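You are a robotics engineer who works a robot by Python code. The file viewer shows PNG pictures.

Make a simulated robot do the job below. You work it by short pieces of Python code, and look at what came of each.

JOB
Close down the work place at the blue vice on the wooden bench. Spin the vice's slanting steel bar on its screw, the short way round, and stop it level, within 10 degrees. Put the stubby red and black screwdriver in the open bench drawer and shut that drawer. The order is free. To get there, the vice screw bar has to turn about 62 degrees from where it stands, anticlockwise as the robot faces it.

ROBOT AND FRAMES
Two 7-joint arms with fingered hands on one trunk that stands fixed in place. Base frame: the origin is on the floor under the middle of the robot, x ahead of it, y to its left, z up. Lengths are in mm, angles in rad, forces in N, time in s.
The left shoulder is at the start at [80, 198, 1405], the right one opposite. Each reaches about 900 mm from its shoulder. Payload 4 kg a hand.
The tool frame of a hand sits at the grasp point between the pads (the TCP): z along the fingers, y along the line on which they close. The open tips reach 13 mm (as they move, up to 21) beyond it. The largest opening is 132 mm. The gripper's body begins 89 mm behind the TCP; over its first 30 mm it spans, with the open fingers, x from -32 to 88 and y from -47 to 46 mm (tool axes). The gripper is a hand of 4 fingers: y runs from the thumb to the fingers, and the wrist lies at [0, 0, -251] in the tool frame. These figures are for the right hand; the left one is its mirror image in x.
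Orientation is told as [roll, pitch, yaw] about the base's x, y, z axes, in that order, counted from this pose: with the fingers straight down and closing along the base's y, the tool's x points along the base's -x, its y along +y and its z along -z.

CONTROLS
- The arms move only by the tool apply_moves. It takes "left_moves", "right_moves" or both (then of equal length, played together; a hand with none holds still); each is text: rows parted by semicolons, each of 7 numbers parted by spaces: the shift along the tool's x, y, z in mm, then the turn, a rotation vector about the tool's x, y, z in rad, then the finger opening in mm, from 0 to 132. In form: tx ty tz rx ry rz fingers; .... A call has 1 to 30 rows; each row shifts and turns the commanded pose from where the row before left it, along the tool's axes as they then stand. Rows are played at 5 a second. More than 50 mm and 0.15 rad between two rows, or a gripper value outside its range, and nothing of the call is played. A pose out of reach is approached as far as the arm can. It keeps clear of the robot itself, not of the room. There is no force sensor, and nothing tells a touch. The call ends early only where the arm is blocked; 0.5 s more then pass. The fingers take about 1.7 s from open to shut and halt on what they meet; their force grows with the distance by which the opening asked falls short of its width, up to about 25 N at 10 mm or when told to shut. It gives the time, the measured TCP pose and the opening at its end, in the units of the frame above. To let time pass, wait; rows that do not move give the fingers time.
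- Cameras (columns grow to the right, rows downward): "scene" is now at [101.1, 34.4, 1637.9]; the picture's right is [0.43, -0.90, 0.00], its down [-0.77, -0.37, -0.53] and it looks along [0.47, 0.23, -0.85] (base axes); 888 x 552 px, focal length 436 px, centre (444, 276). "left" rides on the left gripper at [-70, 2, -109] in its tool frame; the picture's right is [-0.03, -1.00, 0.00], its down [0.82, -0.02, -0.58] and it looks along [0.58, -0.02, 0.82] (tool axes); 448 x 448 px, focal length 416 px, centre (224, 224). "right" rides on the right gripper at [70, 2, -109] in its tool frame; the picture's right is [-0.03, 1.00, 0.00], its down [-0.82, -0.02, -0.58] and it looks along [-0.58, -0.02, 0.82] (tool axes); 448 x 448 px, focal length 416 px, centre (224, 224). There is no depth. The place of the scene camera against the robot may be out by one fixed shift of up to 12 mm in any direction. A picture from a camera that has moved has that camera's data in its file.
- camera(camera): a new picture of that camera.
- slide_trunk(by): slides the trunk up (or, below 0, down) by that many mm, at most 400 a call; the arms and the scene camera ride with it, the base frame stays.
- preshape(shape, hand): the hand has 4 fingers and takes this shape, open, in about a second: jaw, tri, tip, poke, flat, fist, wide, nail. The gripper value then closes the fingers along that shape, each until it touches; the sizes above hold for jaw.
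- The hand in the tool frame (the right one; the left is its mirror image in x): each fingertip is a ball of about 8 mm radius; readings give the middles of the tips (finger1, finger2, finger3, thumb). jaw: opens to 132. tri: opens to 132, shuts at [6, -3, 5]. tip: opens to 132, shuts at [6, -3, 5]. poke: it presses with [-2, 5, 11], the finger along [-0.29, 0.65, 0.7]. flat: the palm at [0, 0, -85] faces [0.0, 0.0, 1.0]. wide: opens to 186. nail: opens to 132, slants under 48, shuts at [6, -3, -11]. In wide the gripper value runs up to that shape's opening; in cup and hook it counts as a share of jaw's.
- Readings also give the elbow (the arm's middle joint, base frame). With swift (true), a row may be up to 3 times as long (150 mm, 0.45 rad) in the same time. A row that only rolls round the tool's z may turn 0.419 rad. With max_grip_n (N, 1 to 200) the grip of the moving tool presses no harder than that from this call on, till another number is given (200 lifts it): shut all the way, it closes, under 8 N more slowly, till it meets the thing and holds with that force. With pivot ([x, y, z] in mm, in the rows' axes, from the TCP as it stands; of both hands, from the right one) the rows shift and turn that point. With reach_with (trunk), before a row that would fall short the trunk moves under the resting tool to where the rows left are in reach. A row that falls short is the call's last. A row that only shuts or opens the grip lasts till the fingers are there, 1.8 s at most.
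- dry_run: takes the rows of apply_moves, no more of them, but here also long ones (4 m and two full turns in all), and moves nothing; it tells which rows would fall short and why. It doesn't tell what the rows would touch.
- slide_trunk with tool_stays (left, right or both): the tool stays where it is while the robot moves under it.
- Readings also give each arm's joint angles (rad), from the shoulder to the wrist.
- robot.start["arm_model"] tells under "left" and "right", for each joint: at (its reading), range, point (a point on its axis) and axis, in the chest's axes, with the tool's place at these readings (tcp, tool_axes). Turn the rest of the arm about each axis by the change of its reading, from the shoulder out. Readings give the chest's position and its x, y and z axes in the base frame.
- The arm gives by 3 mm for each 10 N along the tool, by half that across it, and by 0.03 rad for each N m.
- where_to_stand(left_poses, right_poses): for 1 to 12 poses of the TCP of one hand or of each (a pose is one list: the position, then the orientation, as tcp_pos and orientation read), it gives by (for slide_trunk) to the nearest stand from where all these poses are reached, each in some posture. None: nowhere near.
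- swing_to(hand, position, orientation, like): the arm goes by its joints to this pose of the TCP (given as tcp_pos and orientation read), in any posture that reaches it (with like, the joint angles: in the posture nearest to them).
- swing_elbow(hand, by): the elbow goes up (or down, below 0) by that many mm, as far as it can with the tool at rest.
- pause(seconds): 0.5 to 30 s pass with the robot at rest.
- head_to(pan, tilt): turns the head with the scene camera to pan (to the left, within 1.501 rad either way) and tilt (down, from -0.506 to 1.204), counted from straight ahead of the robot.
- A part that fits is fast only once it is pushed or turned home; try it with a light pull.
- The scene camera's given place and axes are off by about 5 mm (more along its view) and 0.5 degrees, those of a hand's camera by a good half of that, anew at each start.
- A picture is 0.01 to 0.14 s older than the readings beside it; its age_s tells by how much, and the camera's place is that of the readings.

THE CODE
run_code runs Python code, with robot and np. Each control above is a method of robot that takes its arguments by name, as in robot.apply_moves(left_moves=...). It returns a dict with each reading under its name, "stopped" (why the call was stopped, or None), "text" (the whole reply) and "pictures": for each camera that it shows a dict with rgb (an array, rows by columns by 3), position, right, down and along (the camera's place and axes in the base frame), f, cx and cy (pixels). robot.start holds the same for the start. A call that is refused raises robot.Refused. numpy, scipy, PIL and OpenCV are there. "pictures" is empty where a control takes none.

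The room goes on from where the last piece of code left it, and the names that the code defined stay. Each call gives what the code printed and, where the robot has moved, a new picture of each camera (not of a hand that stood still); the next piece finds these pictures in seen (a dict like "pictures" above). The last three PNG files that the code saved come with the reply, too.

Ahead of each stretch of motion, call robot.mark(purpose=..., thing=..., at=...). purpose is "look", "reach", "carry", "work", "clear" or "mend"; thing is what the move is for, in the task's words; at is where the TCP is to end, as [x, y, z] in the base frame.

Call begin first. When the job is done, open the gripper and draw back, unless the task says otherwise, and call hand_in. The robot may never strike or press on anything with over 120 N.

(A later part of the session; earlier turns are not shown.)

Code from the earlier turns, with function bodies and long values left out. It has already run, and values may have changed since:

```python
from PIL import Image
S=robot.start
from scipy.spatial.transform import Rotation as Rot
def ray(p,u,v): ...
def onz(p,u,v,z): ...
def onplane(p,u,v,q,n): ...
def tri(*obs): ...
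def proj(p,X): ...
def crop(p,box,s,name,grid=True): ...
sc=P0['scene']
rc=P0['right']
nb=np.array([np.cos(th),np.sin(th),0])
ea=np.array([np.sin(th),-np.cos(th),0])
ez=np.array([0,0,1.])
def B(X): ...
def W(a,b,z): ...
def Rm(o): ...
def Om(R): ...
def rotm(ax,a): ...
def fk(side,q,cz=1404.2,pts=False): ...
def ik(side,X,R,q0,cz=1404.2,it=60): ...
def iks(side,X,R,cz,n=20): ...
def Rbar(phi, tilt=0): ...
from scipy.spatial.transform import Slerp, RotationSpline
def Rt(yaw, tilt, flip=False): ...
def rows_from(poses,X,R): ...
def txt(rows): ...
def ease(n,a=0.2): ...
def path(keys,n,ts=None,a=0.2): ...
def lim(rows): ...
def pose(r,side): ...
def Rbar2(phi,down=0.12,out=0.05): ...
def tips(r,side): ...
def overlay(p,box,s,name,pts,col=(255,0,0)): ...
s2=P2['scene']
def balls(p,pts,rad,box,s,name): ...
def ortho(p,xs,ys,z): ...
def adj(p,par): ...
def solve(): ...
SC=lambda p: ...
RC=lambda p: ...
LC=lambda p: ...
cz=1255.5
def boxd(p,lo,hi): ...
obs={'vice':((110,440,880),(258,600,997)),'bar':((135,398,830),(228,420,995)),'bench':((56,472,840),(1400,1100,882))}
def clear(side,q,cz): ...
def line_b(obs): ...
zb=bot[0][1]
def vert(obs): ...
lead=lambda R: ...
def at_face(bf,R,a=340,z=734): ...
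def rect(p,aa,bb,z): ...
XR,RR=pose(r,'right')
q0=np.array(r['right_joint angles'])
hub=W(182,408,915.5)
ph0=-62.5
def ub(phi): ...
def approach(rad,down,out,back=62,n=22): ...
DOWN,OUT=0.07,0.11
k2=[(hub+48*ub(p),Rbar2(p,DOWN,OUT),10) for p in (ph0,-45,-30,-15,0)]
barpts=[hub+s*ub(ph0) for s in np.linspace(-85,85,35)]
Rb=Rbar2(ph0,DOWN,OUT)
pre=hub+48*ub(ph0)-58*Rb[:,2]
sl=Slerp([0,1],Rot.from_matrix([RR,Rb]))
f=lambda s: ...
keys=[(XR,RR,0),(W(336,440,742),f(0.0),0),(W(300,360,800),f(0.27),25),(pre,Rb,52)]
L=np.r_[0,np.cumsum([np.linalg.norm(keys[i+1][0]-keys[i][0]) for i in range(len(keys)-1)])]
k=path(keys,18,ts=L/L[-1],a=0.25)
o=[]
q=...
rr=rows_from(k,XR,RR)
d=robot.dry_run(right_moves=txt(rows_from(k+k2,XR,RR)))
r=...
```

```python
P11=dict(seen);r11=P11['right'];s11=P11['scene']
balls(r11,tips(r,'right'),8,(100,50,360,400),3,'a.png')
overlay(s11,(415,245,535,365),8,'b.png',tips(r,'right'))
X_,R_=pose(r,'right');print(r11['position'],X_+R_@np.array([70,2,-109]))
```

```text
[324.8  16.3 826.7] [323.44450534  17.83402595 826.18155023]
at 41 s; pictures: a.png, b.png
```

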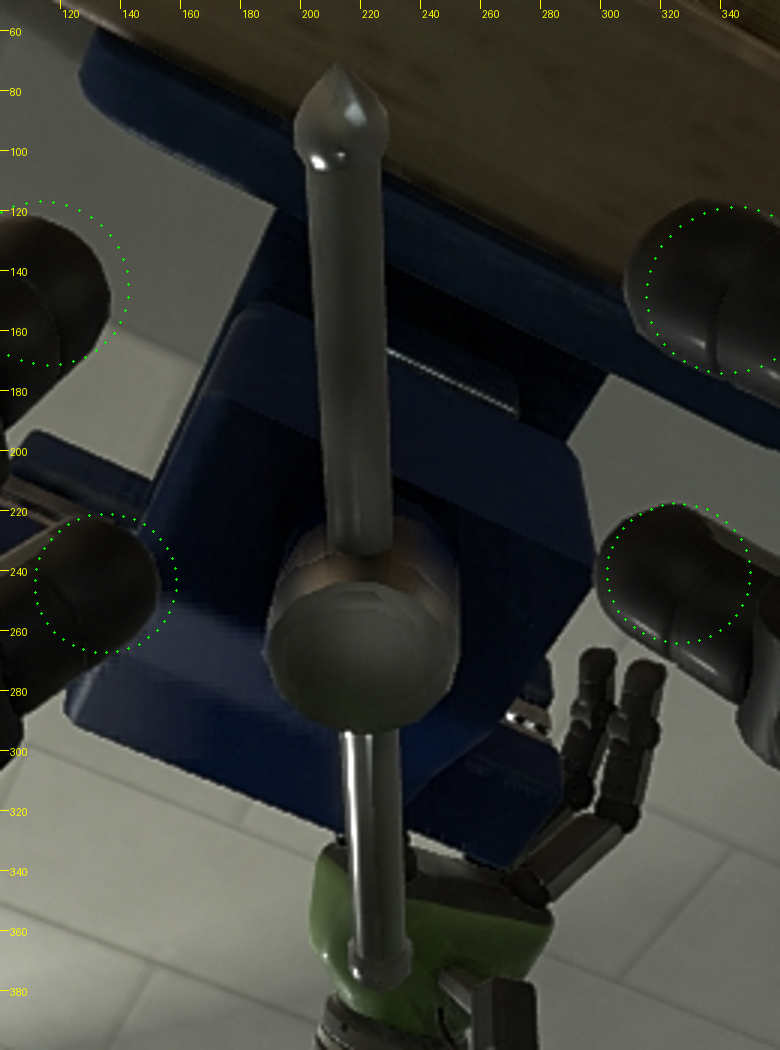

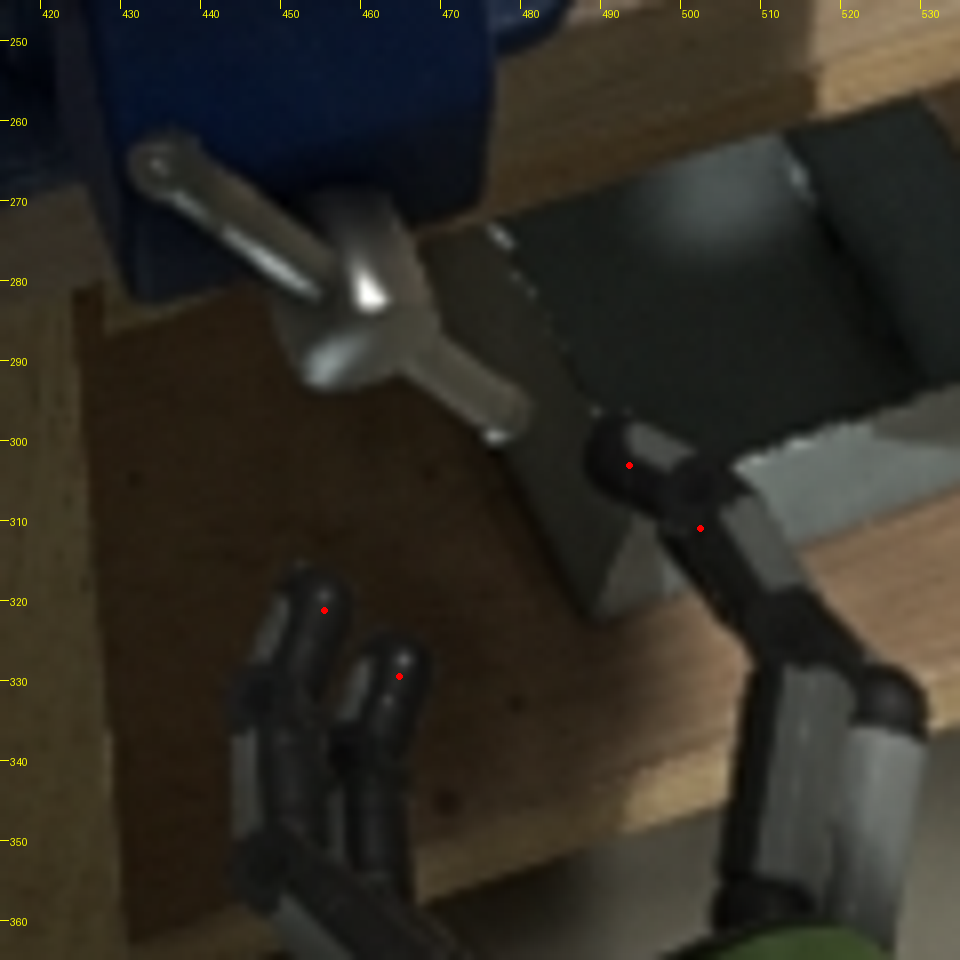

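```python
Xs,Rs=pose(S,'right');Ac=np.c_[rc['right'],rc['down'],rc['along']]
Mc=Rs.T@Ac;mc=np.array([70,2,-109.]);print(Rs.T@(rc['position']-Xs))
def tcp_from(p):
    R=np.c_[p['right'],p['down'],p['along']]@Mc.T;u_,_,v_=np.linalg.svd(R);R=u_@v_
    return p['position']-R@mc,R
Xc,Rc_=tcp_from(r11);print(B(Xc),B(X_),Rot.from_matrix(Rc_.T@R_).as_rotvec().round(4),Rot.from_matrix(Rc_.T@Rb).as_rotvec().round(4))
S11=SC(s11);R11=RC(r11)
lo,e1=tri((S11,477.3,296.3),(SC(sc),473,333),(R11,213.7,93));hi,e2=tri((S11,435.2,265.5),(SC(sc),437,314),(R11,226.7,369));hf,e3=tri((S11,460.5,288),(R11,220,267))
print(B(lo),e1,B(hi),e2,B(hf),e3,B((lo+hi)/2),np.degrees(np.arctan2(*(B(lo)-B(hi))[[2,0]])),np.linalg.norm(hi-lo))
print('bar dia',24.5/415.7*((lo+(hi-lo)*0.15-R11['position'])@R11['along']),'hub dia',64/415.7*((hf-R11['position'])@R11['along']))
T=[Xc+Rc_@np.array(t) for t in r['right_fingertips']];print([proj(S11,t).round(1) for t in T],[proj(R11,t).round(1) for t in T])
```

```text
[  69.6031652     3.13039841 -108.1       ]
[200.9 356.8 881.6] [198.8 356.9 881.2] [ 0.0011 -0.0014 -0.0018] [ 0.0015 -0.0037 -0.0032]
[216.1 403.2 860.2] [1.7, 0.4, 1.7] [145.2 403.5 990.8] [1.9, 1.2, 2.9] [181.2 393.2 924.4] [2.2, 2.2] [180.7 403.4 925.5] -61.50339323691954 148.58129088145648
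bar dia 9.930511559443422 hub dia 28.3255418065885
[array([465.9, 326.9]), array([456.6, 318.6]), array([494.5, 300.8]), array([503.4, 308.7])] [array([334.6, 150.5]), array([318.3, 244. ]), array([127.7, 246.9]), array([106.6, 147.8])]
at 41 s; pictures: none, as the robot has not moved
```

```python
hub=W(181,403.4,925);ph0=-62;RAD=44.5
def gpose(p):
    R=Rbar2(p,DOWN,OUT);return hub+RAD*ub(p)-4*R[:,2],R
G,RG=gpose(ph0);print(B(G),Rc_.T@(G-Xc))
k=path([(Xc,Rc_,52),(G,RG,36)],6,a=0.35)+[(G,RG,36),(G,RG,0)]
rr=rows_from(k,Xc,Rc_);d=robot.dry_run(right_moves=txt(rr));print(lim(rr),d['text'])
if d['text'].startswith('every'):
    robot.mark(purpose='reach',thing="vice's slanting steel bar",at=G.round().tolist())
    r=robot.apply_moves(right_moves=txt(rr),max_grip_n=20);print(r['text']);print(B(r['right_tcp_pos']))
```

```text
[201.5 399.4 886. ] [-8.58315316  0.20612335 41.96335188]
(np.float64(10.4), np.float64(0.003)) every row is in reach
right fingertips at the last pose, as now bent (base frame): [[413.0, 159.0, 851.0], [404.0, 173.0, 883.0], [442.0, 130.0, 915.0], [453.0, 115.0, 883.0]]
time_s: 43.6
left_tcp_pos: [515.3, 421.4, 1073.6]
left_orientation: [0.006, 0.598, -2.586]
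left_gripper_width: 98.5
left_shape: jaw
left_fingertips: [[-17.4, 56.7, 6.5], [18.4, 57.0, 4.6], [18.3, -56.8, 5.9], [-18.6, -57.1, 5.0]]
left_joint angles: [0.447, -0.22, 1.417, 1.292, 2.154, 2.424, 0.714]
left_elbow: [200.1, 254.4, 1061.4]
right_tcp_pos: [422.5, 141.2, 882.9]
right_orientation: [-1.425, -1.068, 2.121]
right_gripper_width: 9.5
right_shape: jaw
right_fingertips: [[17.7, 11.4, 5.3], [-17.0, 9.2, 6.0], [-18.2, -14.6, 6.4], [18.4, -14.9, 5.0]]
right_joint angles: [-0.89, -0.37, 0.086, 1.892, 1.965, 0.274, 2.115]
right_elbow: [34.7, -254.0, 926.4]
right joints allow a turn about the tool's z of: [0.873, -6.283]
trunk travel left (down, up): [-664.0, 176.0]
chest position: [1.8, 0.7, 1253.0]
chest axes: [[1.0, 0.0, -0.0012], [0.0, 1.0, -0.0008], [0.0012, 0.0008, 1.0]]
head pan, tilt: [0.447, 1.016]
[199.6 398.2 882.9]
at 44 s; pictures: scene, right
```

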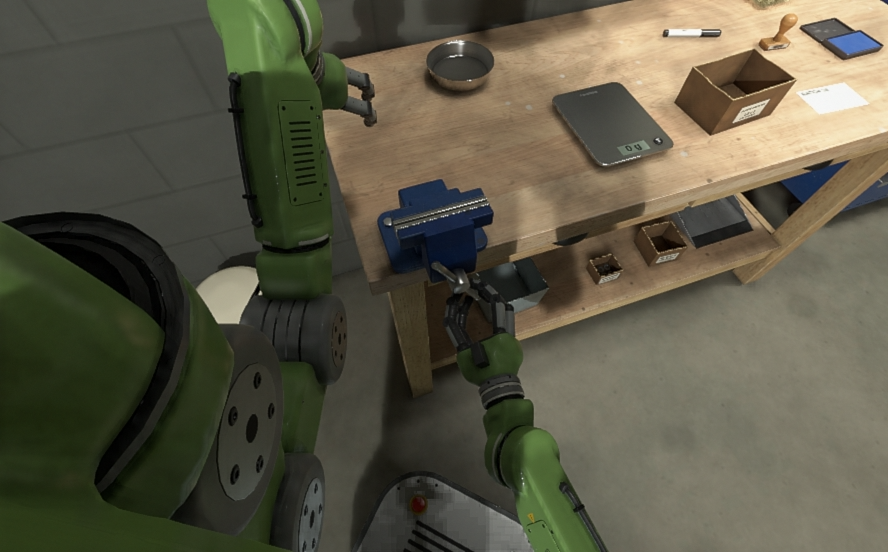

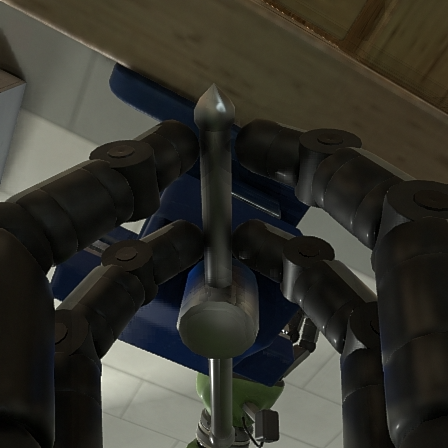

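```python
P12=dict(seen);r12=P12['right'];R12=RC(r12)
Xc,Rc_=tcp_from(r12);print(B(Xc))
hf2,e=tri((S11,460.5,288),(R11,220,267),(R12,217.5,329.5));print(B(hf2),e,B(tri((R11,220,267),(R12,217.5,329.5))[0]))
lo2,e=tri((S11,477.3,296.3),(R11,213.7,93),(R12,214.5,113));print(B(lo2),e)
print('hub face in this picture',B(onplane(R12,217.5,329.5,W(0,393,0),nb)),'knob',B(onplane(R12,214.5,113,W(0,403.4,0),nb)))
T=[B(Xc+Rc_@np.array(t)) for t in r['right_fingertips']];print(T,np.mean(T,0))
```

```text
[200.2 399.3 883.7]
[181.2 393.5 924. ] [2.0, 2.4, 0.6] [181.7 395.  925.3]
[215.9 403.2 859.4] [1.2, 2.2, 1.1]
hub face in this picture [181.3 393.  922.8] knob [215.2 403.4 858.6]
[array([199. , 403.3, 862.4]), array([184.9, 407.8, 893.9]), array([205.3, 406.8, 906.2]), array([222.4, 401.2, 874.3])] [202.9   404.775 884.2  ]
at 44 s; pictures: none, as the robot has not moved
```

```python
hub=W(181.2,403.4,924);m0=np.array([0,-2.2,5.7])
M0=Xc+Rc_@m0
Roff=Rbar2(-62,DOWN,OUT).T@Rc_
def tpose(dl):
    M=hub+rotm(-nb,np.radians(dl))@(M0-hub);R=Rbar2(-62+dl,DOWN,OUT)@Roff
    return M-R@m0,R
k=[(*tpose(62*s),0) for s in ease(15,0.25)]
print([B(p[0]) for p in k[::2]])
rr=rows_from(k,Xc,Rc_);d=robot.dry_run(right_moves=txt(rr));print(lim(rr),d['text'])
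if d['text'].startswith('every') and B(k[-1][0])[0]>215:
    robot.mark(purpose='work',thing="vice's slanting steel bar",at=k[-1][0].round().tolist())
    r=robot.apply_moves(right_moves=txt(rr));print(r['text']);print(B(r['right_tcp_pos']),B(k[-1][0]))
```

```text
[array([201. , 399.3, 884.1]), array([205.4, 399.3, 886.7]), array([211.8, 399.2, 891.7]), array([217.2, 399.2, 898. ]), array([221.4, 399.1, 905.1]), array([224.2, 399. , 912.8]), array([225.5, 399. , 919.8]), array([225.7, 399. , 922.7])]
(np.float64(4.1), np.float64(0.092)) every row is in reach
right fingertips at the last pose, as now bent (base frame): [[457.0, 112.0, 912.0], [435.0, 140.0, 913.0], [436.0, 141.0, 937.0], [458.0, 113.0, 937.0]]
time_s: 47.0
left_tcp_pos: [515.7, 421.0, 1073.1]
left_orientation: [0.006, 0.598, -2.586]
left_gripper_width: 98.5
left_shape: jaw
left_fingertips: [[-17.4, 56.7, 6.5], [18.4, 57.0, 4.6], [18.3, -56.8, 5.9], [-18.6, -57.1, 5.0]]
left_joint angles: [0.445, -0.222, 1.419, 1.293, 2.154, 2.426, 0.714]
left_elbow: [200.1, 254.4, 1061.4]
right_tcp_pos: [445.0, 123.0, 924.4]
right_orientation: [-1.503, 0.01, 2.243]
right_gripper_width: 7.7
right_shape: jaw
right_fingertips: [[17.2, 7.6, 4.2], [-17.8, 6.8, 4.9], [-18.1, -11.8, 5.6], [18.9, -10.4, 4.0]]
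right_joint angles: [-0.775, -0.761, 0.798, 1.569, 2.316, 0.166, 0.733]
right_elbow: [25.6, -247.4, 962.4]
right joints allow a turn about the tool's z of: [2.618, -5.585]
trunk travel left (down, up): [-664.0, 176.0]
chest position: [2.1, 1.2, 1252.7]
chest axes: [[1.0, 0.0, -0.0017], [0.0, 1.0, -0.001], [0.0017, 0.001, 1.0]]
head pan, tilt: [0.447, 1.016]
[228.4 401.2 924.4] [225.7 399.  922.7]
at 47 s; pictures: scene, right
```

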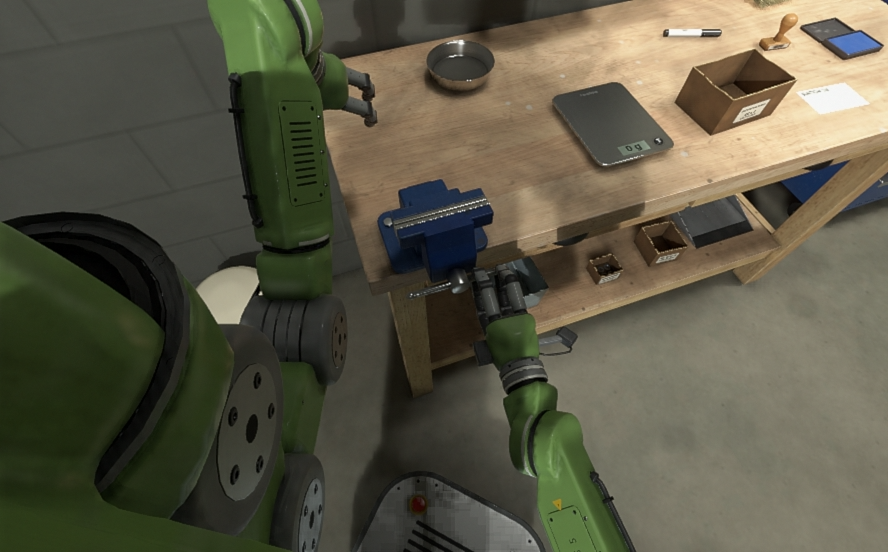

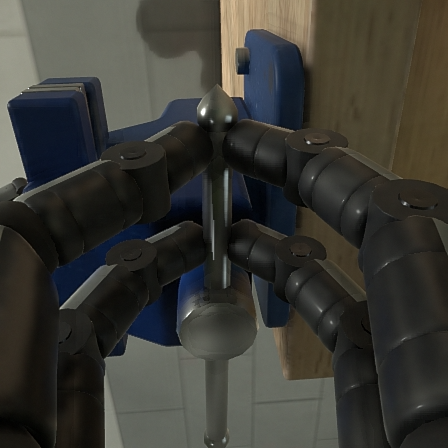

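```python
P13=dict(seen);R13=RC(P13['right']);S13=SC(P13['scene'])
qb=W(0,403.4,0)
a1=B(onplane(R13,216.5,111,qb,nb));a2=B(onplane(R13,216.5,441,qb,nb));print(a1,a2,np.degrees(np.arctan2(a1[2]-a2[2],a1[0]-a2[0])))
print(B(tri((S13,413,296),(R13,216.5,441))[0]))
crop(P13['scene'],(385,170,545,330),6,'a.png')
```

```text
[257.7 403.4 924.1] [108.2 403.4 929. ] -1.877249844079072
[107.9 402.4 928.5]
at 47 s; pictures: a.png
```

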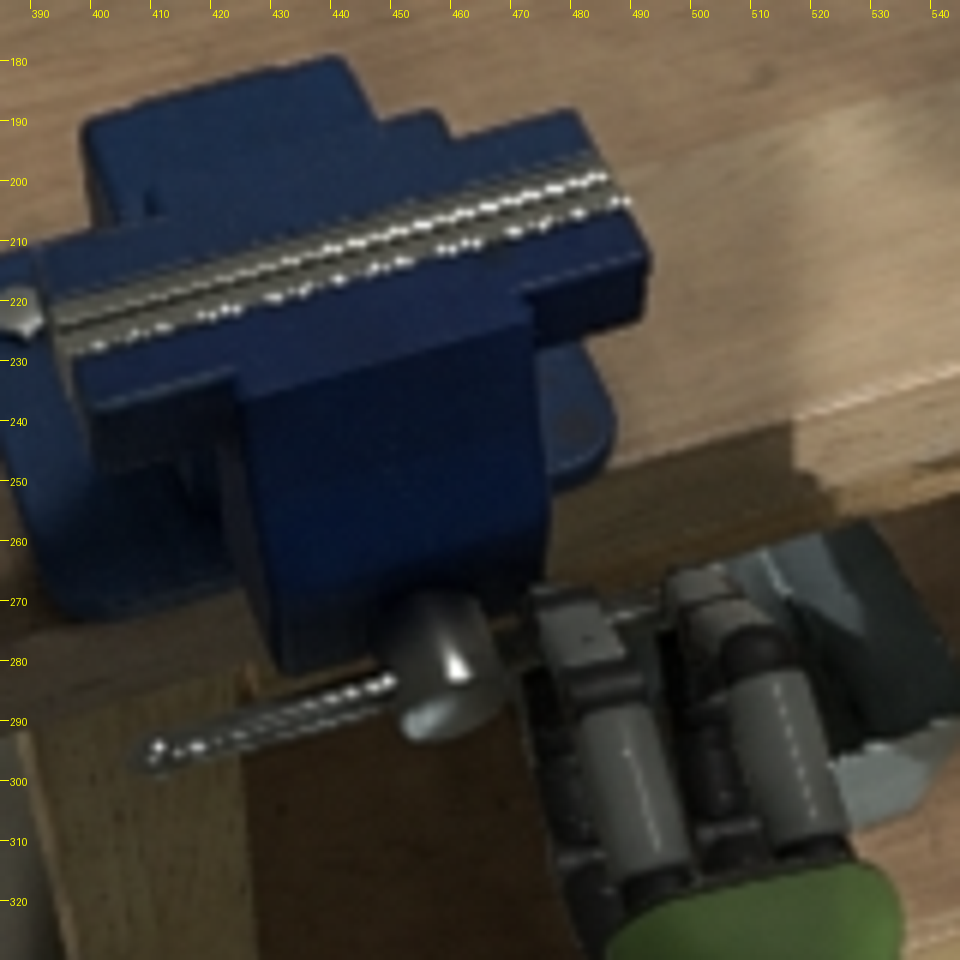

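```python
Xc,Rc_=tcp_from(P13['right']);q=np.array(r['right_joint angles'])
Re=Rbar2(0,0.2,0.2)
end=W(228,295,925)
k=[(Xc,Rc_,50)]+path([(Xc,Rc_,50),(end,Re,80)],8,a=0.35)
o=[]
for X,R,g in k:
    q,e=ik('right',X,R,q,cz);o.append(q[4:].round(2).tolist())
print(o)
rr=rows_from(k,Xc,Rc_);d=robot.dry_run(right_moves=txt(rr));print(lim(rr),d['text'])
if d['text'].startswith('every'):
    robot.mark(purpose='clear',thing="vice's slanting steel bar",at=end.round().tolist())
    r=robot.apply_moves(right_moves=txt(rr));print(r['stopped'],B(r['right_tcp_pos']),r['right_gripper_width'])
```

```text
[[2.32, 0.16, 0.73], [2.32, 0.17, 0.73], [2.3, 0.2, 0.73], [2.27, 0.25, 0.73], [2.23, 0.3, 0.74], [2.19, 0.35, 0.76], [2.13, 0.4, 0.79], [2.1, 0.44, 0.81], [2.08, 0.46, 0.82]]
(np.float64(19.1), np.float64(0.029)) every row is in reach
right fingertips at the last pose, as now bent (base frame): [[382.0, 34.0, 916.0], [361.0, 64.0, 915.0], [364.0, 67.0, 934.0], [384.0, 36.0, 934.0]]
None [227.7 293.5 923.7] 78.4
at 50 s; pictures: scene, right
```

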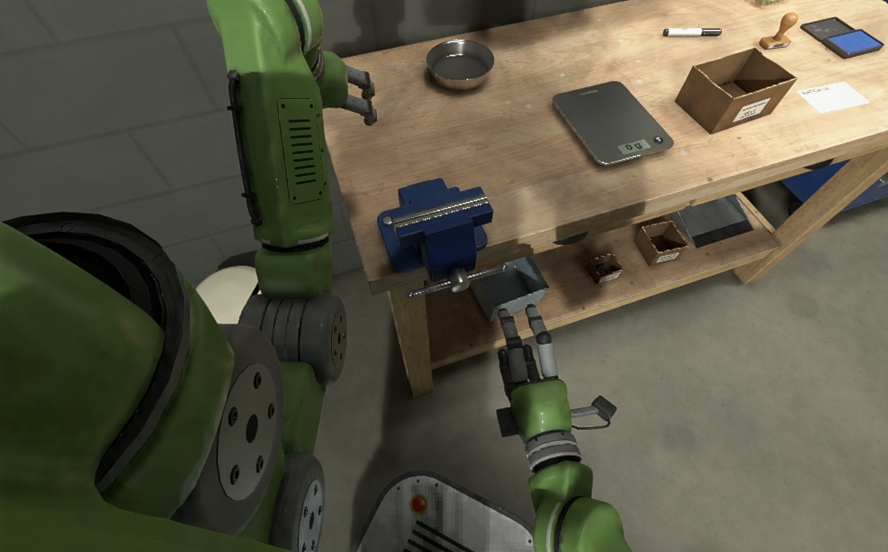

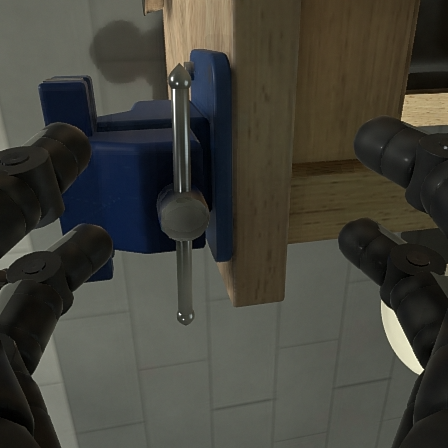

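```python
P14=dict(seen);R14=RC(P14['right']);S14=SC(P14['scene'])
a1=B(onplane(R14,180,78,qb,nb));a2=B(onplane(R14,185.5,317,qb,nb));print(a1,a2,np.degrees(np.arctan2(a1[2]-a2[2],a1[0]-a2[0])))
im=Image.fromarray(rect(S14,np.arange(400,1050,1/2),np.arange(600,450,-1/2),zb));im.save('a.png')
A=Image.fromarray(s2['rgb']).crop((520,0,888,180));Bm=Image.fromarray(P14['scene']['rgb']).crop((520,0,888,180))
c=Image.new('RGB',(368,360));c.paste(A,(0,0));c.paste(Bm,(0,180));c.resize((1104,1080),Image.BICUBIC).save('b.png')
```

```text
[256.5 403.4 923.4] [105.8 403.4 928.3] -1.8623121720602576
at 50 s; pictures: a.png, b.png
```

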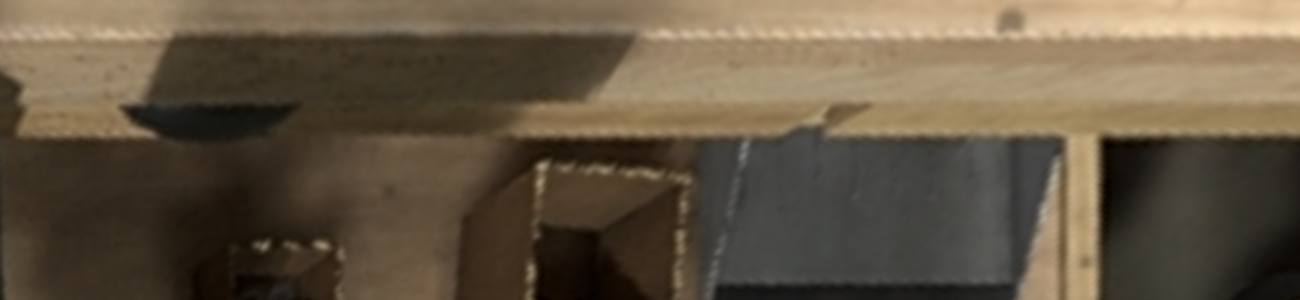

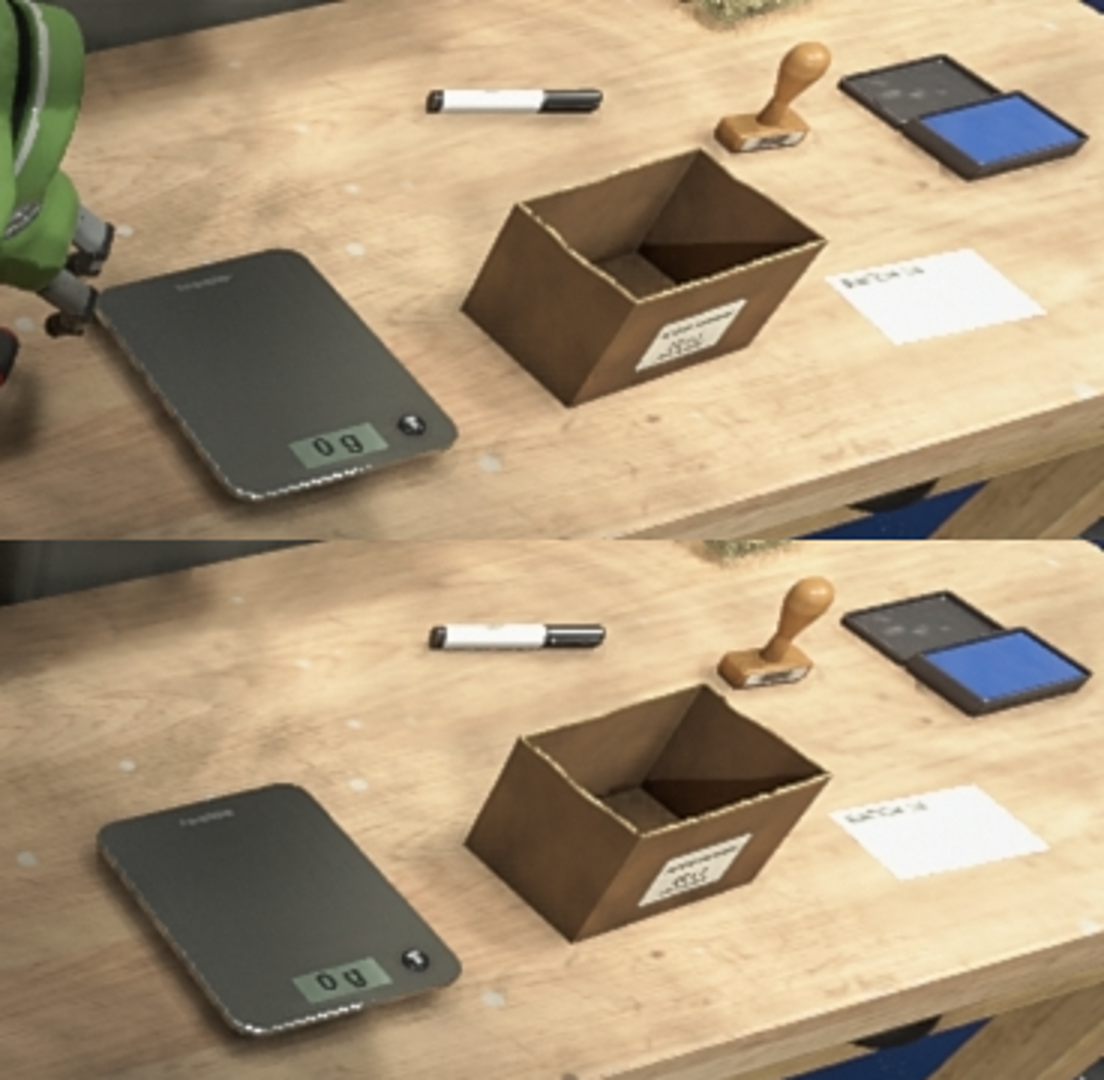

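Request:
hand_in()

```text
Handed in.
```

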